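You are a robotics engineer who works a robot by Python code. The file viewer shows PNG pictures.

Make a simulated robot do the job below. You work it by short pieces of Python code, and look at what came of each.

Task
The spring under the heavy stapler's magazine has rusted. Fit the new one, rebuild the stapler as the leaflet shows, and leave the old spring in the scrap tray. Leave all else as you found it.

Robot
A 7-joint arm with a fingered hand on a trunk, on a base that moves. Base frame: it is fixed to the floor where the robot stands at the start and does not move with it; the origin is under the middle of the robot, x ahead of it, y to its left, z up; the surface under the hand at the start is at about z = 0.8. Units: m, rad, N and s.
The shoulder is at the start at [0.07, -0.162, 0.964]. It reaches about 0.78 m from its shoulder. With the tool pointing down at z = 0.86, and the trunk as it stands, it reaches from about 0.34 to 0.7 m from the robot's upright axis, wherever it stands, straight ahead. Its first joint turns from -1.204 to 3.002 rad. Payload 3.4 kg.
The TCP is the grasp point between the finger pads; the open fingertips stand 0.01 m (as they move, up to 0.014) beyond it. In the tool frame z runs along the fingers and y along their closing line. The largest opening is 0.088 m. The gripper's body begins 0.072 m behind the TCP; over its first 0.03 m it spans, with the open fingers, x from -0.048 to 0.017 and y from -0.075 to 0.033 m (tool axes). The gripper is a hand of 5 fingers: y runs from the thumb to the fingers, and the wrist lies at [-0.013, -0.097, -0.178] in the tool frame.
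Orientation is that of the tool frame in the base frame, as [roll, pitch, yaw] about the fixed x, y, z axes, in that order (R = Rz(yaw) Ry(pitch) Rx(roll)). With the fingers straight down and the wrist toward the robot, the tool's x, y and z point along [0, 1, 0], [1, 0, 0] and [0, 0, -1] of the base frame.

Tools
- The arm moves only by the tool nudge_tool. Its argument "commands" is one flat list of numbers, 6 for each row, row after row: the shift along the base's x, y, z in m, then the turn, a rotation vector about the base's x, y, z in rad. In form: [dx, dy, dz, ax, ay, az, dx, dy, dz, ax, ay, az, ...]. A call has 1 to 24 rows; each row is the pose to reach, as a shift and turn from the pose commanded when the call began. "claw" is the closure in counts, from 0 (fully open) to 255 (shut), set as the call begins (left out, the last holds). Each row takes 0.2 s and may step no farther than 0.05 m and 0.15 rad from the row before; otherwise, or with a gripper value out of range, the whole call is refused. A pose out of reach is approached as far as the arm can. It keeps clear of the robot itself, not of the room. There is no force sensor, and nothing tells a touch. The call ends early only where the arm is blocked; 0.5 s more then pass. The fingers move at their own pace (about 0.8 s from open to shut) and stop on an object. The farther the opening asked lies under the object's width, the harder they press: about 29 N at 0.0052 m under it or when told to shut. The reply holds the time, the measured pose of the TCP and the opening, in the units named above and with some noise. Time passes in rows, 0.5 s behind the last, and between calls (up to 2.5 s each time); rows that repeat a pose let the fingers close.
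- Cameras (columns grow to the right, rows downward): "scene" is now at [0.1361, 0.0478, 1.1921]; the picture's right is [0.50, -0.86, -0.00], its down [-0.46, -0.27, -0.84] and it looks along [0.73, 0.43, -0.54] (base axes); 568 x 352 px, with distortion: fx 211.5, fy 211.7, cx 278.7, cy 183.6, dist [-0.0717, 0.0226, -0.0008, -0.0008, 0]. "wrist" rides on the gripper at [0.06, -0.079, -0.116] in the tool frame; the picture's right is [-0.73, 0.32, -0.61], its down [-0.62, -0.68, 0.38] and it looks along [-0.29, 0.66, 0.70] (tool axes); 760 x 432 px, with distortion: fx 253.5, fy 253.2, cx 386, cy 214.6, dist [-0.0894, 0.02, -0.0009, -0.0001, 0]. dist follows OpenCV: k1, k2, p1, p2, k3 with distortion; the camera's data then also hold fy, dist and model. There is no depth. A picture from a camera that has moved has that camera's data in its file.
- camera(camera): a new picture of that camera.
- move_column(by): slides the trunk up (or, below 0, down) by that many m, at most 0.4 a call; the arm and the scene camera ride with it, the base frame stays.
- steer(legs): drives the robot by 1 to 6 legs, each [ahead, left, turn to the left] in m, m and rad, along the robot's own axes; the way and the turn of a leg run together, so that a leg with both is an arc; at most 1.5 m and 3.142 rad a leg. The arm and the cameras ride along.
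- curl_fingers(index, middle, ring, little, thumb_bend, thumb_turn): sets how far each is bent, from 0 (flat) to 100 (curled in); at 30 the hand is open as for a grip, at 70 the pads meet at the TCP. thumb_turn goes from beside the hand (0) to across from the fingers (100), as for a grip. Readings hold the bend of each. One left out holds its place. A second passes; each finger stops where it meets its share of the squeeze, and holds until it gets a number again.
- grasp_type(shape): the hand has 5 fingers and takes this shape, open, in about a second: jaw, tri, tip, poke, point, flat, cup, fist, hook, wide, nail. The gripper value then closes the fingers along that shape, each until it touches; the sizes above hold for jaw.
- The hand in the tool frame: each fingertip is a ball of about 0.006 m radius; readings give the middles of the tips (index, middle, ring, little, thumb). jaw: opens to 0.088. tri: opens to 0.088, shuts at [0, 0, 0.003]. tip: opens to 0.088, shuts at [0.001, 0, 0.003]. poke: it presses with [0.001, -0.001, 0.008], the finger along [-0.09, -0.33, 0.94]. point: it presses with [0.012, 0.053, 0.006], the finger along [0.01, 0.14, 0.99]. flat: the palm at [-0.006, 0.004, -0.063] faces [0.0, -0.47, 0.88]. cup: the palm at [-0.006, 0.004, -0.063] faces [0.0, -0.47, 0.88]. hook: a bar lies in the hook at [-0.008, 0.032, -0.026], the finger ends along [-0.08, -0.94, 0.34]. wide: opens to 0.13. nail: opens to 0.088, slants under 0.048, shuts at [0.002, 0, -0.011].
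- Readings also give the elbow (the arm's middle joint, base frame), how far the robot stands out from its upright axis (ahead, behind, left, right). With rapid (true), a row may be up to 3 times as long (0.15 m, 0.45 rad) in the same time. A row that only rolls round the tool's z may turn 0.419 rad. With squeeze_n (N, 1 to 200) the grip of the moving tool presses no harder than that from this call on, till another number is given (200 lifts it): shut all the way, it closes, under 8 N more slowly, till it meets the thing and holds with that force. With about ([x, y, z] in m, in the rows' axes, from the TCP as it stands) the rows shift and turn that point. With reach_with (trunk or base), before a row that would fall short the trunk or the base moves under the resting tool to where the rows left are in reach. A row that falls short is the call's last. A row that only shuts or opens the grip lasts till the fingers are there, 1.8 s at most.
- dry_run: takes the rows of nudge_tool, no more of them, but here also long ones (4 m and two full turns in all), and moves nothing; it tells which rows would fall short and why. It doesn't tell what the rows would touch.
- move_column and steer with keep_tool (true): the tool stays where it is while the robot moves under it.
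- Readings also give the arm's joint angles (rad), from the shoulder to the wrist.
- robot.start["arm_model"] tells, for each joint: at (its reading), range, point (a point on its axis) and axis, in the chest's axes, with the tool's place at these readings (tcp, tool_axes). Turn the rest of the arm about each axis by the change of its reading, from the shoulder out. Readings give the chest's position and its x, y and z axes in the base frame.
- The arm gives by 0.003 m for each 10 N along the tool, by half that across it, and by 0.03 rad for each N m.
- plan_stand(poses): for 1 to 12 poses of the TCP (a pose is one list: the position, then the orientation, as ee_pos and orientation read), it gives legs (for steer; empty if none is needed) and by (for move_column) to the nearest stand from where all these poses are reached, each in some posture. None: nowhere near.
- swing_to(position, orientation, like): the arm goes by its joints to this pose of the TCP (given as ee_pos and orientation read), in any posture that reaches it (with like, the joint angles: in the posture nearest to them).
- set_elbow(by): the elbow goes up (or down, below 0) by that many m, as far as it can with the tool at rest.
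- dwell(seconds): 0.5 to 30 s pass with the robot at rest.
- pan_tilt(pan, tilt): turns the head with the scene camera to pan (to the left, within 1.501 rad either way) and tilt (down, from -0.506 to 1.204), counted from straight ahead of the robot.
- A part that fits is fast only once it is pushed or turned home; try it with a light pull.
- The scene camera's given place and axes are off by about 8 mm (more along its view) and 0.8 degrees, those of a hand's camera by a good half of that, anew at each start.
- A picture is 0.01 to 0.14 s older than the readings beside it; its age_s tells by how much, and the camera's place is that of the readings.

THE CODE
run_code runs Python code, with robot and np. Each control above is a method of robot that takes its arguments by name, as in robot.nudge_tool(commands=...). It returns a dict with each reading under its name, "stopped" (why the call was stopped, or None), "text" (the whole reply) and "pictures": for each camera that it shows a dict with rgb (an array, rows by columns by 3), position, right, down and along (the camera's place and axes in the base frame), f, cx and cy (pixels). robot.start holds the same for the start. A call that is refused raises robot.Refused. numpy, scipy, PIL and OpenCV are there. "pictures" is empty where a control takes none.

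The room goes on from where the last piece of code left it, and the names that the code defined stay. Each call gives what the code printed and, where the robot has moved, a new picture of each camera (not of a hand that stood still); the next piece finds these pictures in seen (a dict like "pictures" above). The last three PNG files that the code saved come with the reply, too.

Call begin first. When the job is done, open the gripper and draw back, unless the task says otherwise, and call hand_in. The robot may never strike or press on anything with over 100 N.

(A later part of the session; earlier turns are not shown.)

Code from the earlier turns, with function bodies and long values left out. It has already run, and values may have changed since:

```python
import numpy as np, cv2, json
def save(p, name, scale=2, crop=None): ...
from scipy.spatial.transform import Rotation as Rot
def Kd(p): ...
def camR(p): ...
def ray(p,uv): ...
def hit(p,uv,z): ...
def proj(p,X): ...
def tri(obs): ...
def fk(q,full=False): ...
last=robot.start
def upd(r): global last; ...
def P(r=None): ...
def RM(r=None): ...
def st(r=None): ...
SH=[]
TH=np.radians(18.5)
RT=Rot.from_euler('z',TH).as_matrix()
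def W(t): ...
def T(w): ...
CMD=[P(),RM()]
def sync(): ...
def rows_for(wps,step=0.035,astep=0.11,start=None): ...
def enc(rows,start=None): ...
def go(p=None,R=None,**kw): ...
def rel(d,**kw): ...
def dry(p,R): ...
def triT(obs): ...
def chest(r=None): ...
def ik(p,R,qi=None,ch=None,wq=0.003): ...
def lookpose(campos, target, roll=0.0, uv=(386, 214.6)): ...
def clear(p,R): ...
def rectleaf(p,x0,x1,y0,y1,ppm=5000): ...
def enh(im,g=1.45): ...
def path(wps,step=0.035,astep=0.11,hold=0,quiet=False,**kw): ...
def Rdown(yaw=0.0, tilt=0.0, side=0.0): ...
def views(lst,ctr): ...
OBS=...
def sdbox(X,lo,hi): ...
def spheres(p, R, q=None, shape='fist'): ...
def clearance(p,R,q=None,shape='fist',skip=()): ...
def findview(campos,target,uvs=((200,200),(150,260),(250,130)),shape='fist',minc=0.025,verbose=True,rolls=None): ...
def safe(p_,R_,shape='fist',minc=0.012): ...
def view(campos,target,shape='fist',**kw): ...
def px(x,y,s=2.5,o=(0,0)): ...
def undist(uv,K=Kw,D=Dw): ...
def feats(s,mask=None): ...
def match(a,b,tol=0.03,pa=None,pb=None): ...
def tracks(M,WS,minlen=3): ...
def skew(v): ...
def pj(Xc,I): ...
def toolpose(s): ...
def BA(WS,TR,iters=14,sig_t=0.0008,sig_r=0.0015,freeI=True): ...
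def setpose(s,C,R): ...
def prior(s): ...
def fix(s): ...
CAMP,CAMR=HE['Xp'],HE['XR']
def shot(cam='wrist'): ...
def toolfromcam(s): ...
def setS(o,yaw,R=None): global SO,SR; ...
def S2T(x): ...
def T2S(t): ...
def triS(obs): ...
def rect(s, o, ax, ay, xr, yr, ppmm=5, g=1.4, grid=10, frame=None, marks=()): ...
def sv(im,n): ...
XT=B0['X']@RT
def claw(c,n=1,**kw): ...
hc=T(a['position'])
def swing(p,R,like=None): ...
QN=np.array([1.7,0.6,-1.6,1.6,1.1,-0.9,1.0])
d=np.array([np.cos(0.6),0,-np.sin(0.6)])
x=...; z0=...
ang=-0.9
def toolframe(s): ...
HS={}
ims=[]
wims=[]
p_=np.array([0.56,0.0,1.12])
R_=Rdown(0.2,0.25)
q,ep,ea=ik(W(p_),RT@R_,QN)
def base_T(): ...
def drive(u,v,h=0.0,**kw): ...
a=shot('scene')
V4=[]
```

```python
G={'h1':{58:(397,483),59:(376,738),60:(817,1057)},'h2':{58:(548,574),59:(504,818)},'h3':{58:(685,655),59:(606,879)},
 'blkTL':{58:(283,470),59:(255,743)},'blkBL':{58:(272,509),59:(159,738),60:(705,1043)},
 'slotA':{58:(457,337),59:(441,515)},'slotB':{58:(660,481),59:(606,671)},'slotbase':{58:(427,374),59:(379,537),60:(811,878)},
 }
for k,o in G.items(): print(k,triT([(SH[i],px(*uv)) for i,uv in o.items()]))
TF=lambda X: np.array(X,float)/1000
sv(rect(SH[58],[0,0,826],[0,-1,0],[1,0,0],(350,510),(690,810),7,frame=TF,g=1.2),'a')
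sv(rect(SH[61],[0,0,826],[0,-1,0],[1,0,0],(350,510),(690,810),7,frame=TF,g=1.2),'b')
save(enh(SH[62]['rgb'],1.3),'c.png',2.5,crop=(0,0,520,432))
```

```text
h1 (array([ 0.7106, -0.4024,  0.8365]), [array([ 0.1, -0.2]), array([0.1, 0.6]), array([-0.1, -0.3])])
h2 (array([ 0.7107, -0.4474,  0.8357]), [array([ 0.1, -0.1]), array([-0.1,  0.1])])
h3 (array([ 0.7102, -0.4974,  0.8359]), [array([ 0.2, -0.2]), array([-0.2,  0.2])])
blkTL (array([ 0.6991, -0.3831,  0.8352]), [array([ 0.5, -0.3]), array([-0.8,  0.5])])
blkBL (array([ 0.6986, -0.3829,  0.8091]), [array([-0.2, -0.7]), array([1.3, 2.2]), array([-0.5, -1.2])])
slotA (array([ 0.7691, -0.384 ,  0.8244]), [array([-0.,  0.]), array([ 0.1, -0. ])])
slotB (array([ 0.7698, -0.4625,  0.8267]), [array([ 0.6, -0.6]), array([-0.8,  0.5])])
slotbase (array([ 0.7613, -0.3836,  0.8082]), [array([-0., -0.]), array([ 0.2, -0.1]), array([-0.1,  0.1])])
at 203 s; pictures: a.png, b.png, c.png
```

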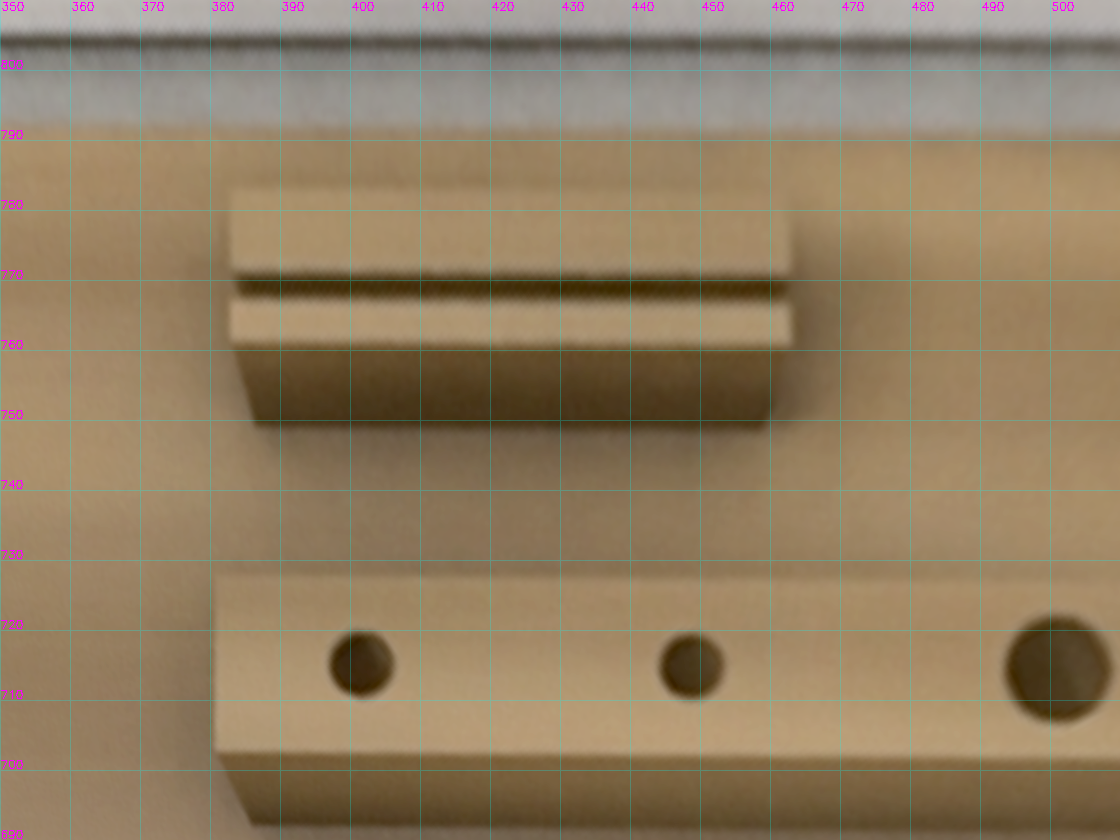

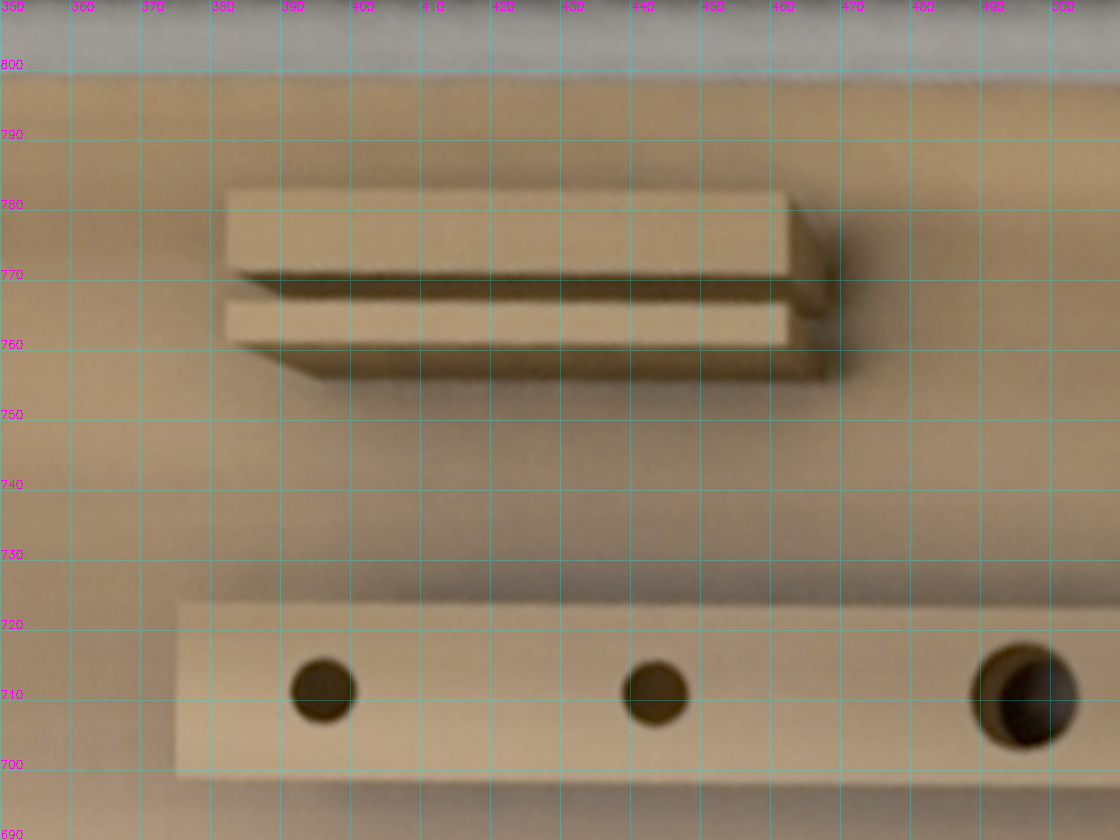

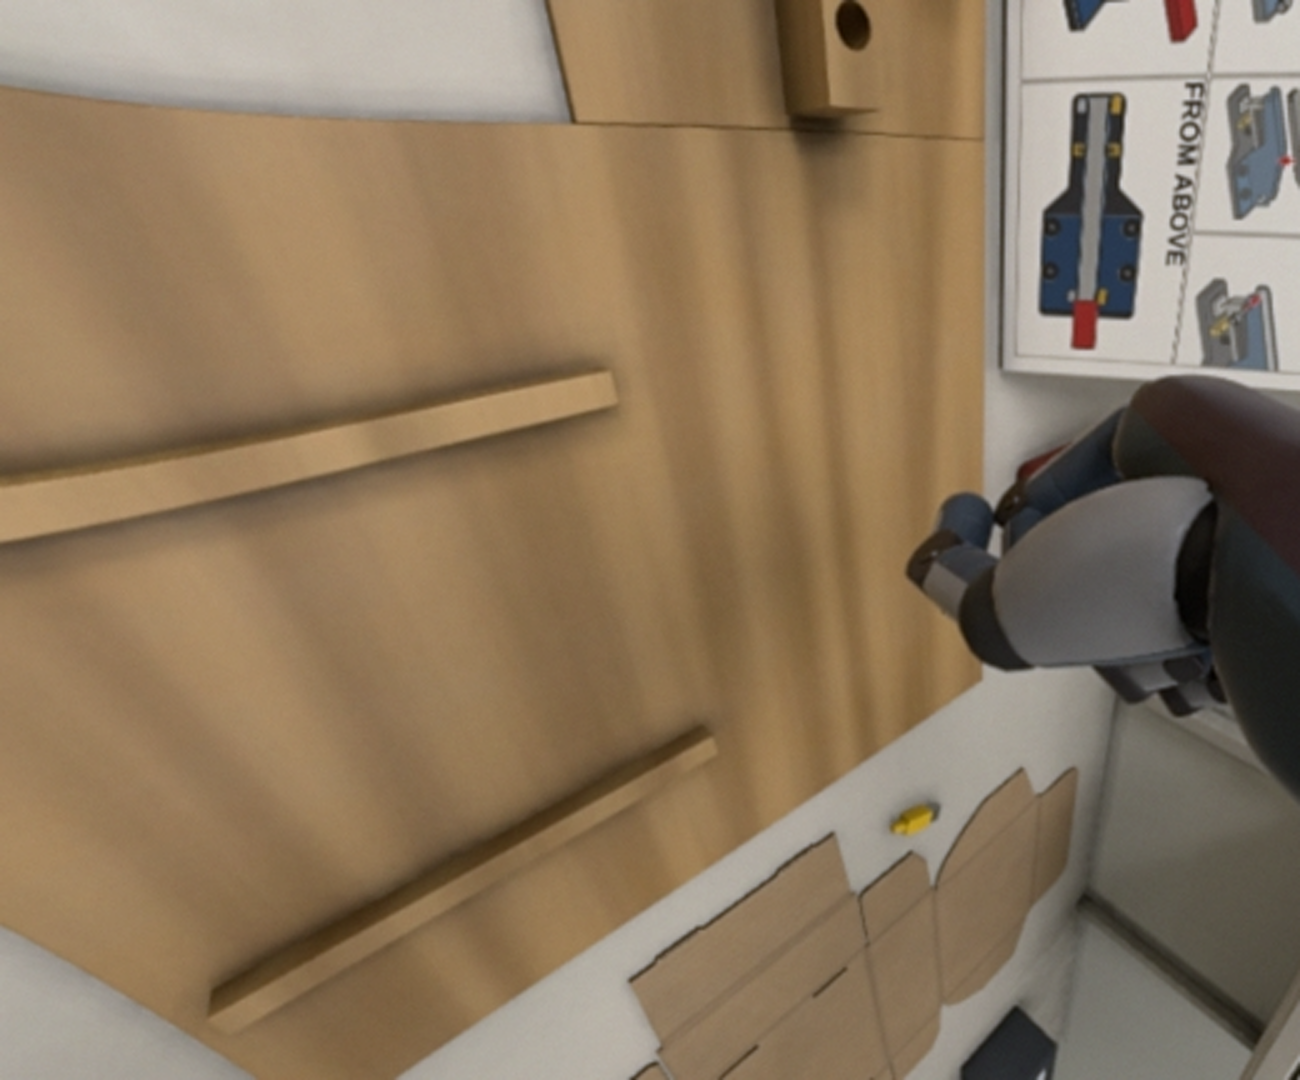

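```python
def chest_at(u,v,h,z): 
    return W([u,v,z]),Rot.from_euler('z',TH+h).as_matrix()
def RS(yaw,a=0.0,b=0.0):
    # tool down, tool y at yaw (T frame); a>0: fingers lean toward tool +x (radial side goes up); b>0: fingers lean toward tool +y
    return Rdown(yaw,b,a)
print(RS(np.pi/2,0.785))
d2=np.radians
poses={'pick':(S2T([57,0,75]),RS(d2(75.2))),'place':([0.515,-0.327,0.875],RS(0))}
for nm,(p_,R_) in poses.items():
    for zc in (1.1,1.19,1.28):
        q,ep,ea=ik(W(p_),RT@R_,QN,chest_at(0.13,0.0,0,zc)); print(nm,zc,q.round(2),round(ep,4),round(ea,3))
poses={'fclip':([0.493,-0.477,0.911],RS(d2(90))),'rclip':([0.493,-0.238,0.868],RS(d2(90))),'slot':([0.765,-0.42,0.835],RS(d2(90))),
 'fpin':([0.537,-0.477,0.895],RS(d2(90),0.8)),'fpin2':([0.59,-0.477,0.895],RS(d2(90),0.8)),'rpin':([0.537,-0.238,0.854],RS(d2(90),0.8)),'hole':([0.71,-0.42,0.86],RS(d2(90),0.8-np.pi/2)),
 'spring':([0.515,-0.396,0.835],RS(d2(90),0.85)),'lever':([0.515,-0.30,0.9],RS(0)),'mag':([0.515,-0.39,0.85],RS(0)),'mag2':([0.515,-0.54,0.86],RS(0)),'park':([0.55,-0.70,0.83],RS(0))}
for stand in [(0.15,-0.2,0,1.19),(0.15,-0.2,0,1.28),(0.15,-0.3,0,1.25)]:
  print(stand)
  for nm,(p_,R_) in poses.items():
    q,ep,ea=ik(W(p_),RT@R_,QN,chest_at(*stand)); print(' ',nm,q.round(2),round(ep,4),round(ea,3))
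```

```text
[[-0.7074  0.     -0.7068]
 [ 0.      1.      0.    ]
 [ 0.7068  0.     -0.7074]]
pick 1.1 [ 1.45 -0.05 -1.57  1.26  1.45 -0.9   0.  ] 0.0 0.0
pick 1.19 [ 1.29 -0.08 -1.66  1.14  1.39 -0.75 -0.08] 0.0 0.0
pick 1.28 [ 1.09 -0.17 -1.65  0.86  1.4  -0.65 -0.33] 0.0 0.0
place 1.1 [ 1.54  1.68 -1.74  2.3   0.97 -0.93  0.83] 0.0 0.0
place 1.19 [ 1.37  1.56 -1.93  2.19  0.58 -0.71  1.12] 0.0 0.0
place 1.28 [ 1.03  1.39 -1.87  1.98  0.16 -0.58  1.49] 0.0 0.0
(0.15, -0.2, 0, 1.19)
  fclip [ 1.36  1.47 -1.71  1.94  2.09 -1.03 -1.37] 0.0 0.0
  rclip [ 1.43  0.82 -1.98  2.16  1.35 -0.58 -0.25] 0.0 0.0
  slot [ 1.21  0.34 -1.09  0.2   1.79 -1.38 -1.87] 0.0169 0.084
  fpin [ 1.7   0.81 -2.54  1.24  2.8  -1.38 -1.45] 0.0158 0.134
  fpin2 [ 1.69  0.72 -2.53  1.1   2.83 -1.38 -1.46] 0.0259 0.224
  rpin [ 1.13  0.49 -1.6   1.18  2.29 -1.38 -0.84] 0.0 0.0
  hole [ 0.74  0.99 -1.03  1.53  1.78 -0.52 -1.79] 0.0 0.0
  spring [ 1.43  0.65 -2.38  1.13  2.83 -1.38 -1.39] 0.0029 0.025
  lever [ 1.69  0.67 -2.29  2.48  0.49 -1.38  2.09] 0.0067 0.019
  mag [ 1.14  1.18 -1.86  2.41  0.24 -1.2   1.6 ] 0.0 0.0
  mag2 [ 1.35  1.61 -1.99  2.18  0.49 -0.64  1.15] 0.0 0.0
  park [ 1.24  1.54 -1.92  1.48  1.82 -0.26 -0.24] 0.0 0.0
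(0.15, -0.2, 0, 1.28)
  fclip [ 1.    1.35 -1.6   1.78  2.08 -0.85 -1.54] 0.0 0.0
  rclip [ 1.53  0.54 -2.48  1.94  0.7  -0.11  0.43] 0.0 0.0
  slot [ 1.06  0.32 -0.98  0.2   1.72 -1.19 -1.96] 0.0344 0.162
  fpin [ 1.41  0.7  -2.47  0.96  2.83 -1.38 -1.59] 0.0151 0.129
  fpin2 [ 1.4   0.63 -2.43  0.83  2.83 -1.38 -1.57] 0.0275 0.227
  rpin [ 1.05  0.29 -1.81  0.75  2.45 -1.38 -1.16] 0.0 0.0
  hole [ 1.12  0.86 -1.93  1.25  0.27  0.3  -0.03] 0.0 0.0
  spring [ 1.17  0.52 -2.32  0.8   2.83 -1.38 -1.52] 0.0084 0.069
  lever [ 1.35  0.68 -2.26  2.3   0.2  -1.38  2.07] 0.0 0.0
  mag [ 0.89  1.06 -1.84  2.15  0.   -1.07  1.7 ] 0.0 0.0
  mag2 [ 0.96  1.41 -1.88  1.96  0.02 -0.53  1.6 ] 0.0 0.0
  park [ 1.18  1.28 -2.25  1.2   0.79  0.16  0.97] 0.0 0.0
(0.15, -0.3, 0, 1.25)
  fclip [ 1.15  1.24 -1.68  2.05  1.78 -0.75 -1.03] 0.0 0.0
  rclip [ 1.43  0.38 -2.18  1.93  0.94 -0.38  0.32] 0.0 0.0
  slot [ 1.11  0.17 -0.99  0.2   1.67 -1.2  -1.8 ] 0.0191 0.091
  fpin [ 1.42  0.59 -2.34  1.06  2.83 -1.38 -1.38] 0.0022 0.018
  fpin2 [ 1.42  0.53 -2.32  0.92  2.83 -1.38 -1.37] 0.0147 0.123
  rpin [ 0.99  0.13 -1.49  0.78  2.15 -1.38 -0.89] 0.0 0.0
  hole [ 1.17  0.78 -1.88  1.5   0.18 -0.03  0.1 ] 0.0 0.0
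  spring [ 1.1   0.46 -1.91  0.92  2.53 -1.38 -1.19] 0.0 0.0
  lever [ 1.64  0.11 -2.41  2.24  0.55 -1.38  2.5 ] 0.0 0.0
  mag [ 1.28  0.64 -2.24  2.23  0.17 -1.38  2.07] 0.0 0.0
  mag2 [ 1.02  1.27 -1.88  2.23  0.1  -0.94  1.61] 0.0 0.0
  park [ 0.94  1.4  -1.78  1.7   0.33 -0.3   1.29] 0.0 0.0
at 203 s; pictures: none, as the robot has not moved
```

```python
rel([-0.03,0.05,0.12])
go([0.55,-0.42,1.08],RS(0.3,0,0.15))
drive(0.11,0.03)
upd(robot.pan_tilt(pan=0.1,tilt=0.9))
upd(robot.grasp_type(shape='jaw')); claw(70,2)
Rp=RS(d2(75.2))
go([0.58,0.05,1.08],RS(d2(50),0,0.1))
go(S2T([57,0,190]),Rp,hold=1)
s=shot()
def wire(s,segs,scale=2.5,crop=(60,40,560,432),g=1.4,frame=None,pts=()):
    frame=frame or S2T
    im=cv2.resize(enh(s['rgb'],g)[crop[1]:crop[3],crop[0]:crop[2]],None,fx=scale,fy=scale,interpolation=cv2.INTER_CUBIC)
    for sg in segs:
        sg=np.array(sg,float); X=np.vstack([np.linspace(sg[i],sg[i+1],8) for i in range(len(sg)-1)])
        Xw=frame(X)@RT.T; Xc=(Xw-s['position'])@camR(s); ok=(Xc[:,2]>0.01)&(np.hypot(Xc[:,0],Xc[:,1])<2.2*Xc[:,2])
        if ok.sum()<2: continue
        u=(proj(s,Xw[ok])-crop[:2]+0.5)*scale-0.5
        cv2.polylines(im,[np.round(u*8).astype(np.int32)],False,(0,255,0),1,cv2.LINE_AA,3)
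    for p in pts:
        u=(proj(s,W(frame(p)))[0]-crop[:2]+0.5)*scale-0.5; cv2.drawMarker(im,(int(round(u[0])),int(round(u[1]))),(255,0,0),cv2.MARKER_CROSS,12,1)
    return im
def plate(y): return [(-52,y,23),(-52,y,66),(68,y,108),(210,y,108),(217,y,100),(217,y,88),(212,y,83),(103,y,74),(72,y,23),(-52,y,23)]
STUDS=[(0,54,34.6),(0,-54,34.6),(58,54,34.6),(58,-54,34.6)]
sv(wire(s,[plate(16),plate(-16)],pts=STUDS),'a')
```

```text
at T [ 0.5728 -0.7258  1.0447] err mm(T) [ 0.1  0.8 -2.4] ang [-0.    -0.005 -0.005] w 0.0804 q [2.274, 1.119, -2.438, 1.262, 1.595, -1.422, 0.372]
at T [ 0.5509 -0.4195  1.0784] err mm(T) [ 0.9  0.5 -1.6] ang [ 0.005  0.003 -0.003] w 0.0804 q [2.234, 1.347, -2.066, 2.428, 1.178, -1.011, 0.916]
base [0.107 0.026 0.004] stopped None tcp [ 0.5273 -0.1683  1.0777]
at T [0.5821 0.05   1.0788] err mm(T) [ 2.1 -0.  -1.2] ang [0.006 0.    0.001] w 0.0649 q [2.033, 0.599, -1.937, 2.014, 1.41, -0.686, 0.705]
at T [0.612  0.2253 0.9897] err mm(T) [ 2.1 -0.5 -0.3] ang [ 0.    -0.001 -0.003] w 0.0649 q [1.665, 0.002, -1.796, 1.262, 1.794, -0.742, -0.105]
at 218 s; pictures: scene, wrist, a.png
```

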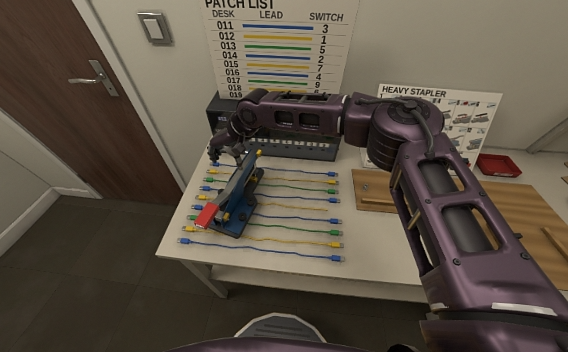

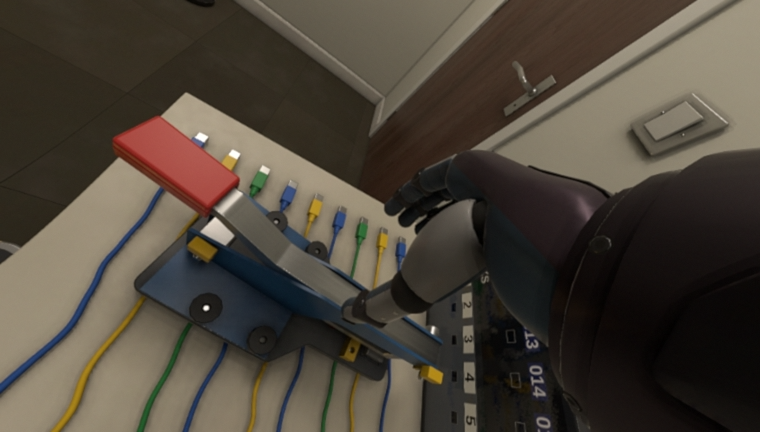

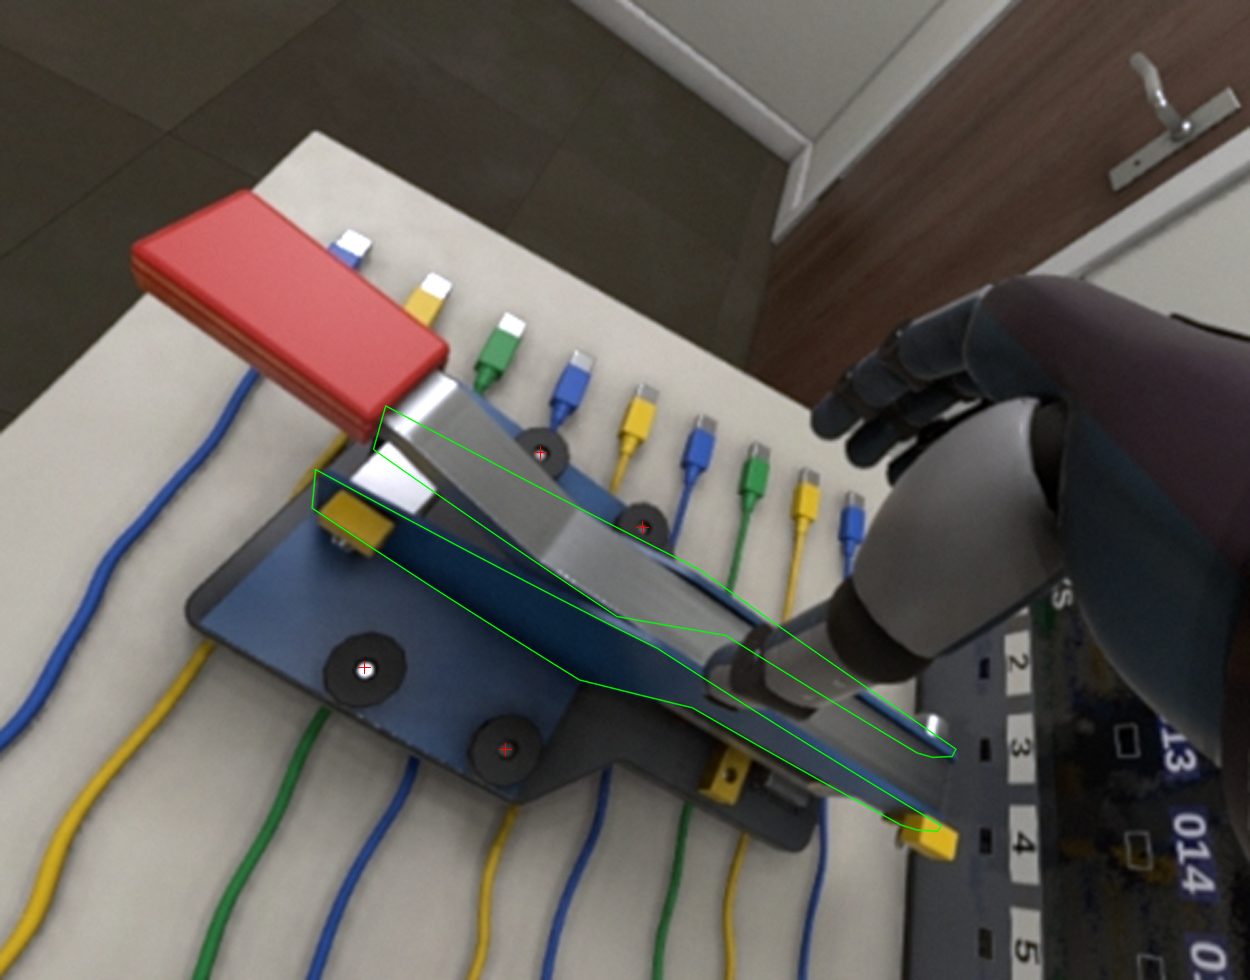

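```python
def meas(s=None):
    s=s or shot(); return toolfromcam(s)
def relabel(k=0.7,s=None,verbose=True):
    p,R=meas(s); e=p-CMD[0]; ea=Rot.from_matrix(R@CMD[1].T).as_rotvec()
    CMD[0]=CMD[0]+k*e; CMD[1]=Rot.from_rotvec(k*ea).as_matrix()@CMD[1]
    if verbose: print('relabel',(T(e)*1000).round(1),(T(ea)*1000).round(1))
def tips(): 
    print('w',last['grip_width'],'tips',(np.array(last['fingertips'])*1000).round(1).tolist())
relabel(0.8,s)
go(S2T([57,0,76]),Rp,step=0.02,hold=1)
s=shot(); relabel(0.5,s)
go(S2T([57,0,76]),Rp)
claw(255,6); tips(); s1_=shot(); print(T(meas(s1_)[0]))
rel([0,0,0.004],hold=1); tips()
rel([0,0,0.004],hold=1); tips()
rel([0,0,0.004],hold=1); tips()
s2_=shot()
sv(wire(s1_,[plate(16),plate(-16)],pts=STUDS,crop=(0,0,520,432)),'a');sv(wire(s2_,[plate(16),plate(-16)],pts=STUDS,crop=(0,0,520,432)),'b')
```

```text
relabel [ 2.8 -1.4 -0.1] [ 1.2 -2.7 -2.5]
at T [0.6092 0.2264 0.8752] err mm(T) [-0.7  0.5 -0.8] ang [0.    0.004 0.004] w 0.0649 q [1.415, -0.035, -1.829, 1.152, 1.632, -0.637, -0.164]
relabel [-1.1 -0.  -0.1] [1.1 3.4 3.7]
at T [0.6092 0.2264 0.8751] err mm(T) [-0.7  0.5 -0.9] ang [0.    0.004 0.004] w 0.0649 q [1.396, -0.031, -1.801, 1.148, 1.602, -0.656, -0.162]
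w 0.022 tips [[5.8, 19.4, 3.5], [-8.3, 19.4, 3.4], [-23.3, 20.0, 0.4], [-36.1, 18.8, -10.2], [0.1, -19.3, 3.2]]
[0.6077 0.2256 0.8765]
at T [0.6071 0.2258 0.8769] err mm(T) [-2.8 -0.1 -3.1] ang [-0.002  0.007  0.008] w 0.0215 q [1.398, -0.03, -1.798, 1.152, 1.607, -0.661, -0.171]
w 0.0215 tips [[5.8, 19.4, 3.5], [-8.3, 19.4, 3.4], [-23.3, 20.0, 0.4], [-36.1, 18.8, -10.2], [0.1, -19.3, 3.2]]
at T [0.6074 0.2258 0.8785] err mm(T) [-2.5 -0.1 -5.5] ang [-0.004  0.006  0.007] w 0.0194 q [1.403, -0.028, -1.796, 1.157, 1.606, -0.667, -0.164]
w 0.0194 tips [[6.4, 19.7, 3.0], [-8.2, 18.4, 2.5], [-23.2, 18.9, -0.1], [-36.1, 18.8, -10.2], [0.9, -20.3, 3.5]]
at T [0.6092 0.2259 0.8797] err mm(T) [-0.7 -0.  -8.3] ang [-0.006  0.01   0.008] w 0.0189 q [1.407, -0.028, -1.794, 1.161, 1.606, -0.67, -0.159]
w 0.0189 tips [[6.4, 19.7, 3.0], [-8.2, 18.4, 2.5], [-23.2, 18.9, -0.1], [-36.1, 18.8, -10.2], [0.9, -20.3, 3.5]]
at 231 s; pictures: scene, wrist, a.png, b.png
```

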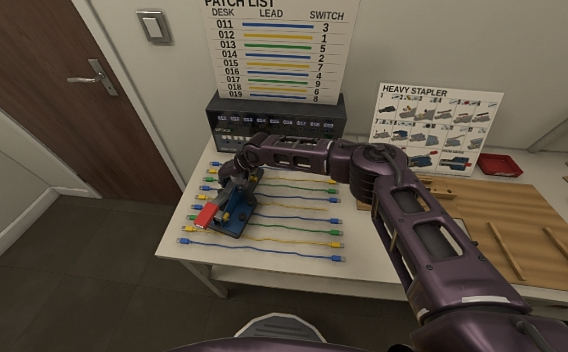

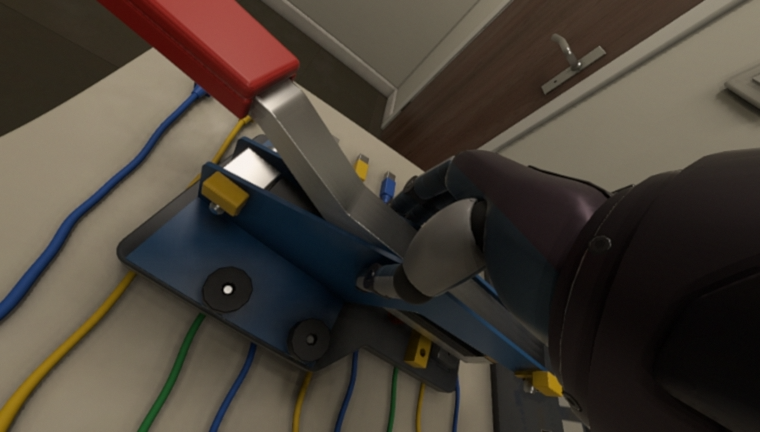

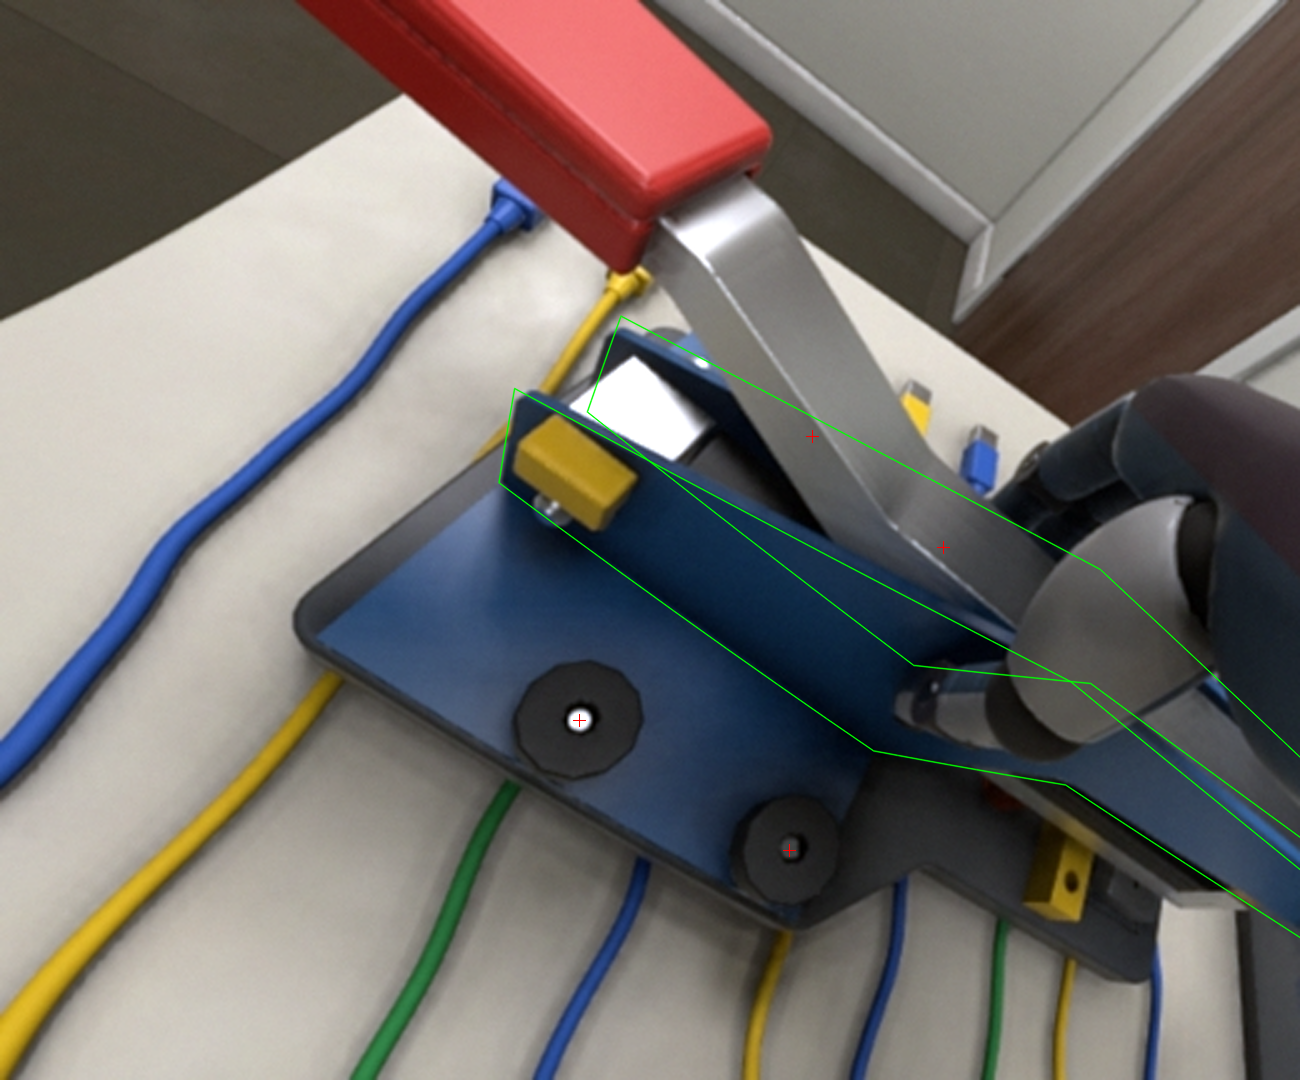

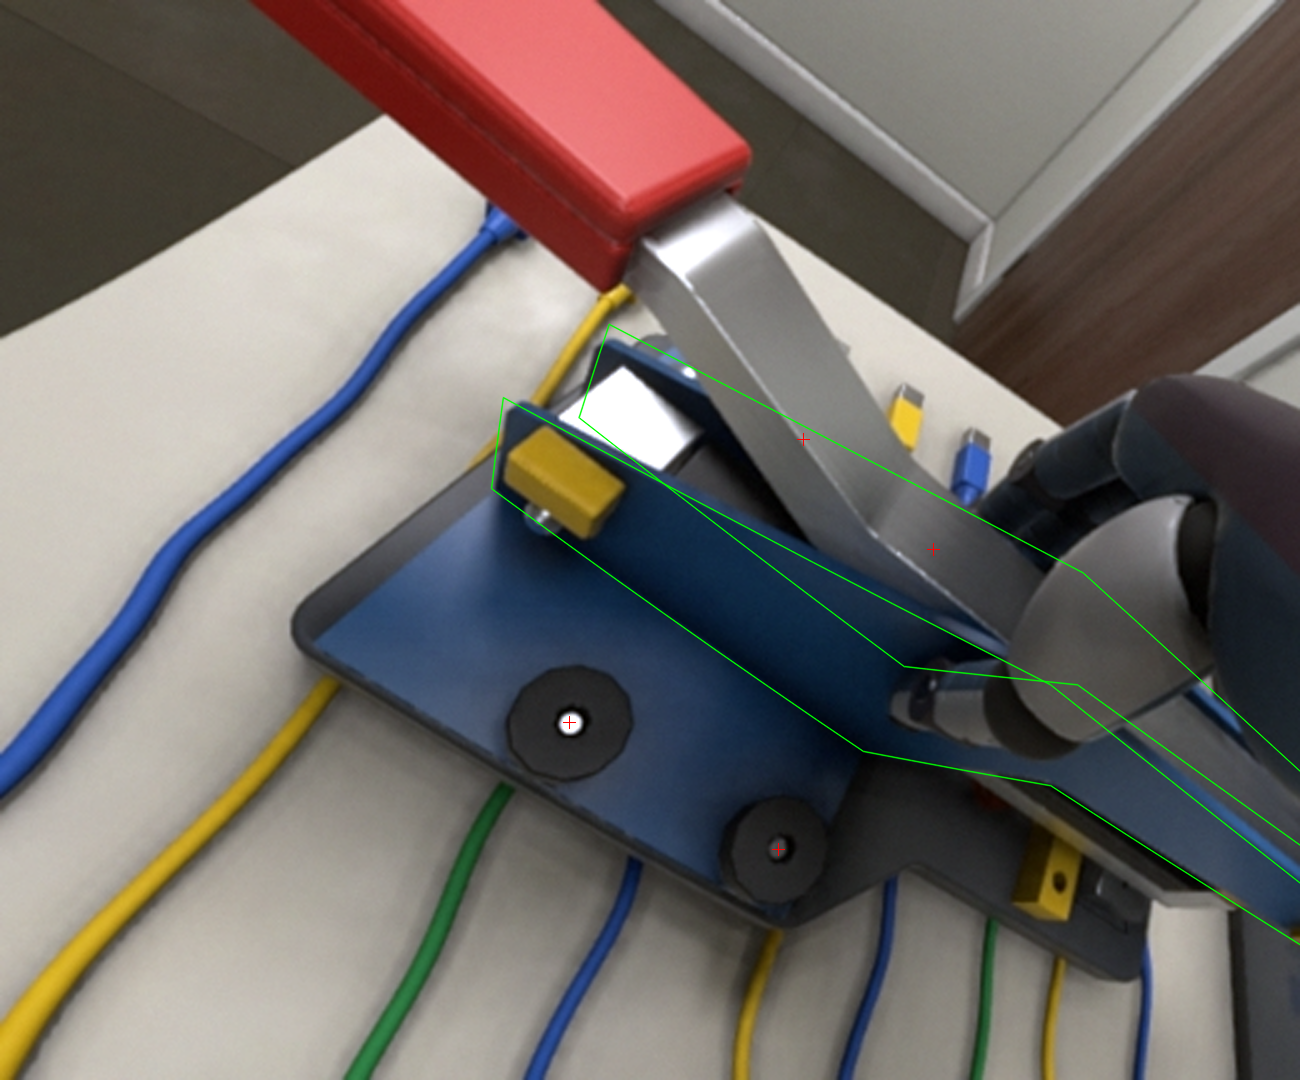

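```python
rel([0,0,-0.008],step=0.004,hold=1); tips()
claw(70,5); tips()
go(S2T([57,0,190]),Rp,step=0.025,hold=1)
s=shot()
sv(wire(s,[plate(15.5),plate(-15.5)],pts=STUDS),'a')
```

```text
at T [0.608  0.2252 0.8836] err mm(T) [-1.9 -0.7  3.6] ang [-0.     0.002  0.007] w 0.0193 q [1.403, -0.031, -1.787, 1.147, 1.611, -0.674, -0.173]
w 0.0193 tips [[5.8, 17.8, 2.5], [-8.2, 18.4, 2.5], [-23.2, 18.9, -0.1], [-36.1, 18.8, -10.2], [0.9, -20.3, 3.5]]
w 0.0661 tips [[4.4, 38.3, 2.8], [-9.0, 38.1, 2.9], [-23.0, 37.9, 0.6], [-36.3, 40.4, -11.3], [-0.3, -39.3, 3.4]]
at T [0.608  0.2262 0.991 ] err mm(T) [-1.9  0.3  1. ] ang [0.003 0.003 0.002] w 0.0661 q [1.588, 0.016, -1.662, 1.272, 1.663, -0.845, -0.079]
at 237 s; pictures: scene, wrist, a.png
```

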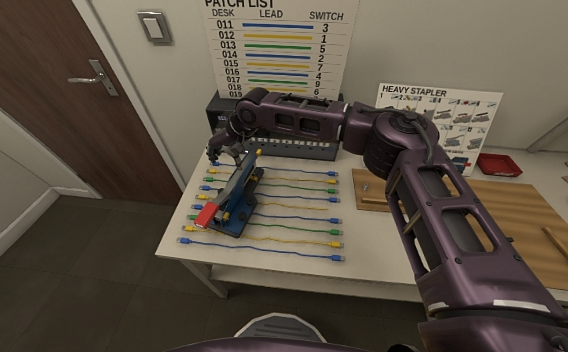

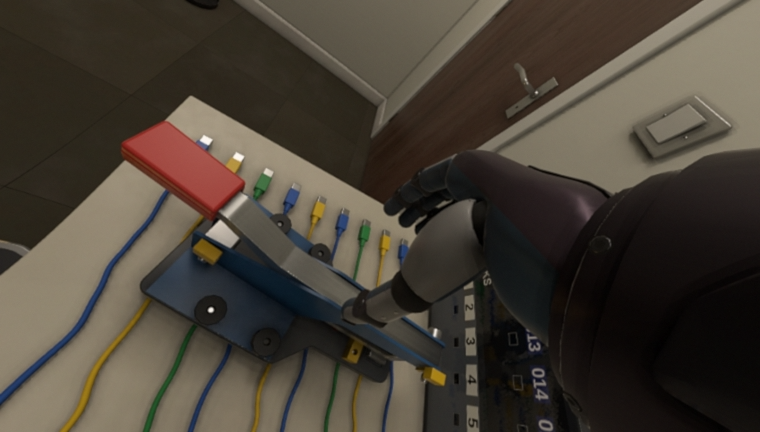

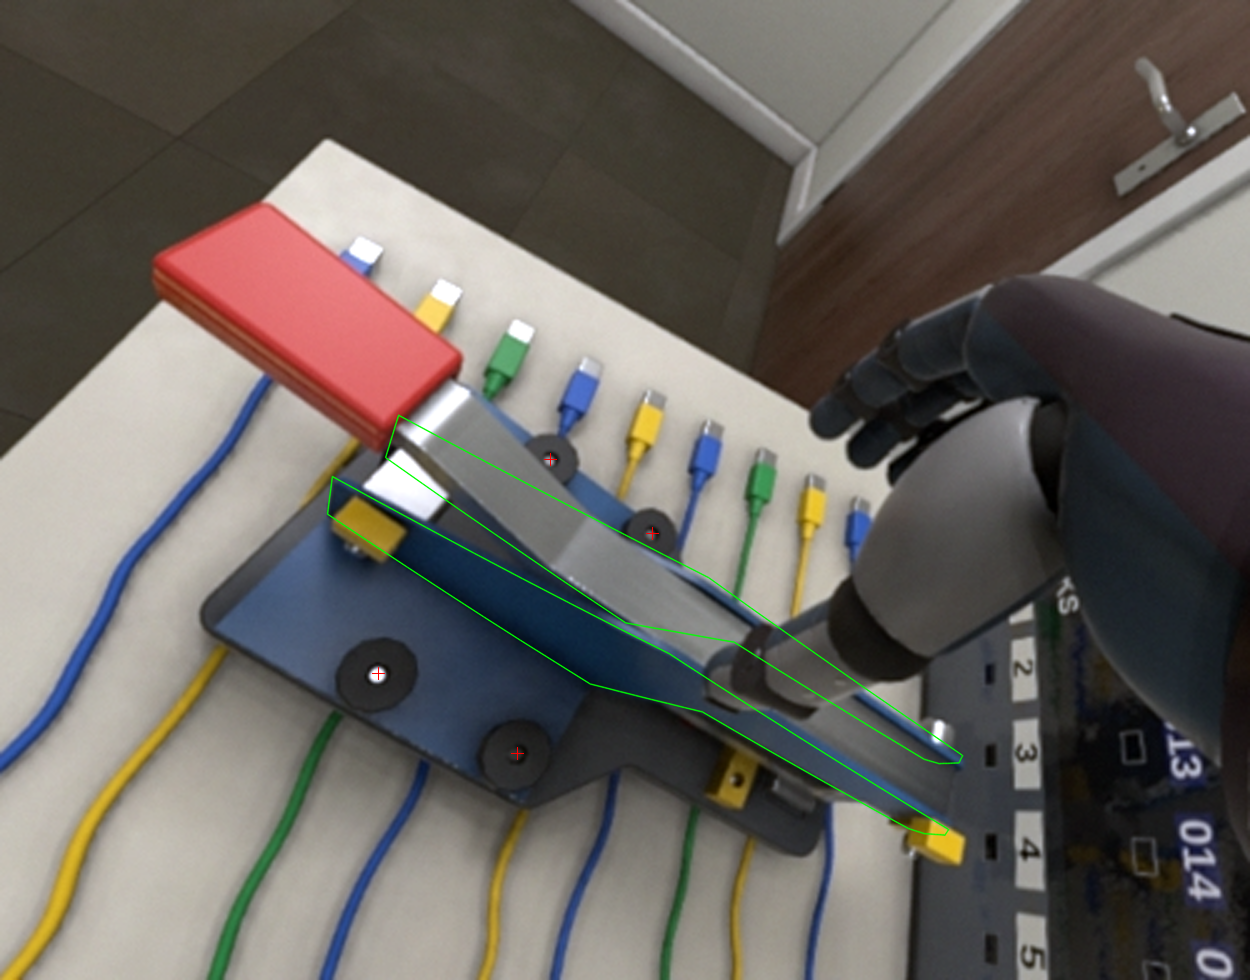

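```python
m=(XT[:,0]>0.8)&(XT[:,1]>-0.13)&(XT[:,1]<0.4)&(XT[:,0]<1.15)
A=XT[m]
for z0 in np.arange(0.8,1.32,0.03):
    k=(A[:,2]>z0)&(A[:,2]<z0+0.03)
    if k.sum(): print(round(z0,2),k.sum(),np.percentile(A[k,0],[10,50,90]).round(3),A[k,1].min().round(3),A[k,1].max().round(3))
print('panel top',triT([(SH[21],px(980,397)),(SH[17],(181,41))]))
# views of the pin-head side
drive(0.10,0.42,-0.35)
V5=[]
upd(robot.grasp_type(shape='fist'))
OBS['panel']=([0.84,-0.12,0.8],[1.1,0.37,0.97]); OBS['list']=([0.89,-0.12,0.8],[1.1,0.37,1.35]); OBS['wall']=([1.0,-2,0],[1.2,2,2])
for cp_,tg in [(S2T([110,170,190]),S2T([170,0,80])),(S2T([-60,170,170]),S2T([-10,0,60]))]:
    s=view(cp_,tg,uvs=((200,200),(170,260),(250,150),(250,330),(200,100)),minc=0.025)
    if s: V5.append(s)
for s,n in zip(V5,'abc'): save(enh(s['rgb'],1.4),n+'.png',2.5,crop=(0,0,520,432))
```

```text
0.8 22 [0.843 0.849 0.975] -0.127 0.378
0.83 1 [0.86 0.86 0.86] 0.37 0.37
0.86 19 [0.838 0.842 0.843] -0.102 0.313
0.89 23 [0.842 0.843 0.844] -0.081 0.356
0.92 3 [0.843 0.848 0.894] 0.331 0.345
0.95 36 [0.841 0.842 0.843] -0.069 0.315
0.98 17 [0.846 0.917 0.925] -0.091 0.345
1.01 13 [0.918 0.919 0.92 ] -0.014 0.287
1.04 18 [0.919 0.919 0.92 ] -0.012 0.34
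1.07 16 [0.918 0.919 0.921] -0.012 0.277
1.1 12 [0.88  0.92  0.921] -0.012 0.289
1.13 15 [0.919 0.92  0.921] -0.012 0.29
1.16 12 [0.919 0.92  0.921] -0.012 0.273
1.19 21 [0.918 0.919 0.921] -0.014 0.3
1.22 25 [0.919 0.919 0.921] -0.051 0.292
1.25 69 [0.918 0.919 0.92 ] -0.047 0.304
1.28 14 [0.918 0.919 0.921] 0.139 0.314
panel top (array([0.8444, 0.3633, 0.9967]), [array([-0.1,  0. ]), array([ 0. , -0.1])])
base [ 0.106  0.422 -0.352] stopped None tcp [0.6393 0.4336 0.99  ]
[0.7046 0.3767 0.99  ] None
[0.5402 0.4201 0.97  ] None
at 242 s; pictures: scene, wrist
```

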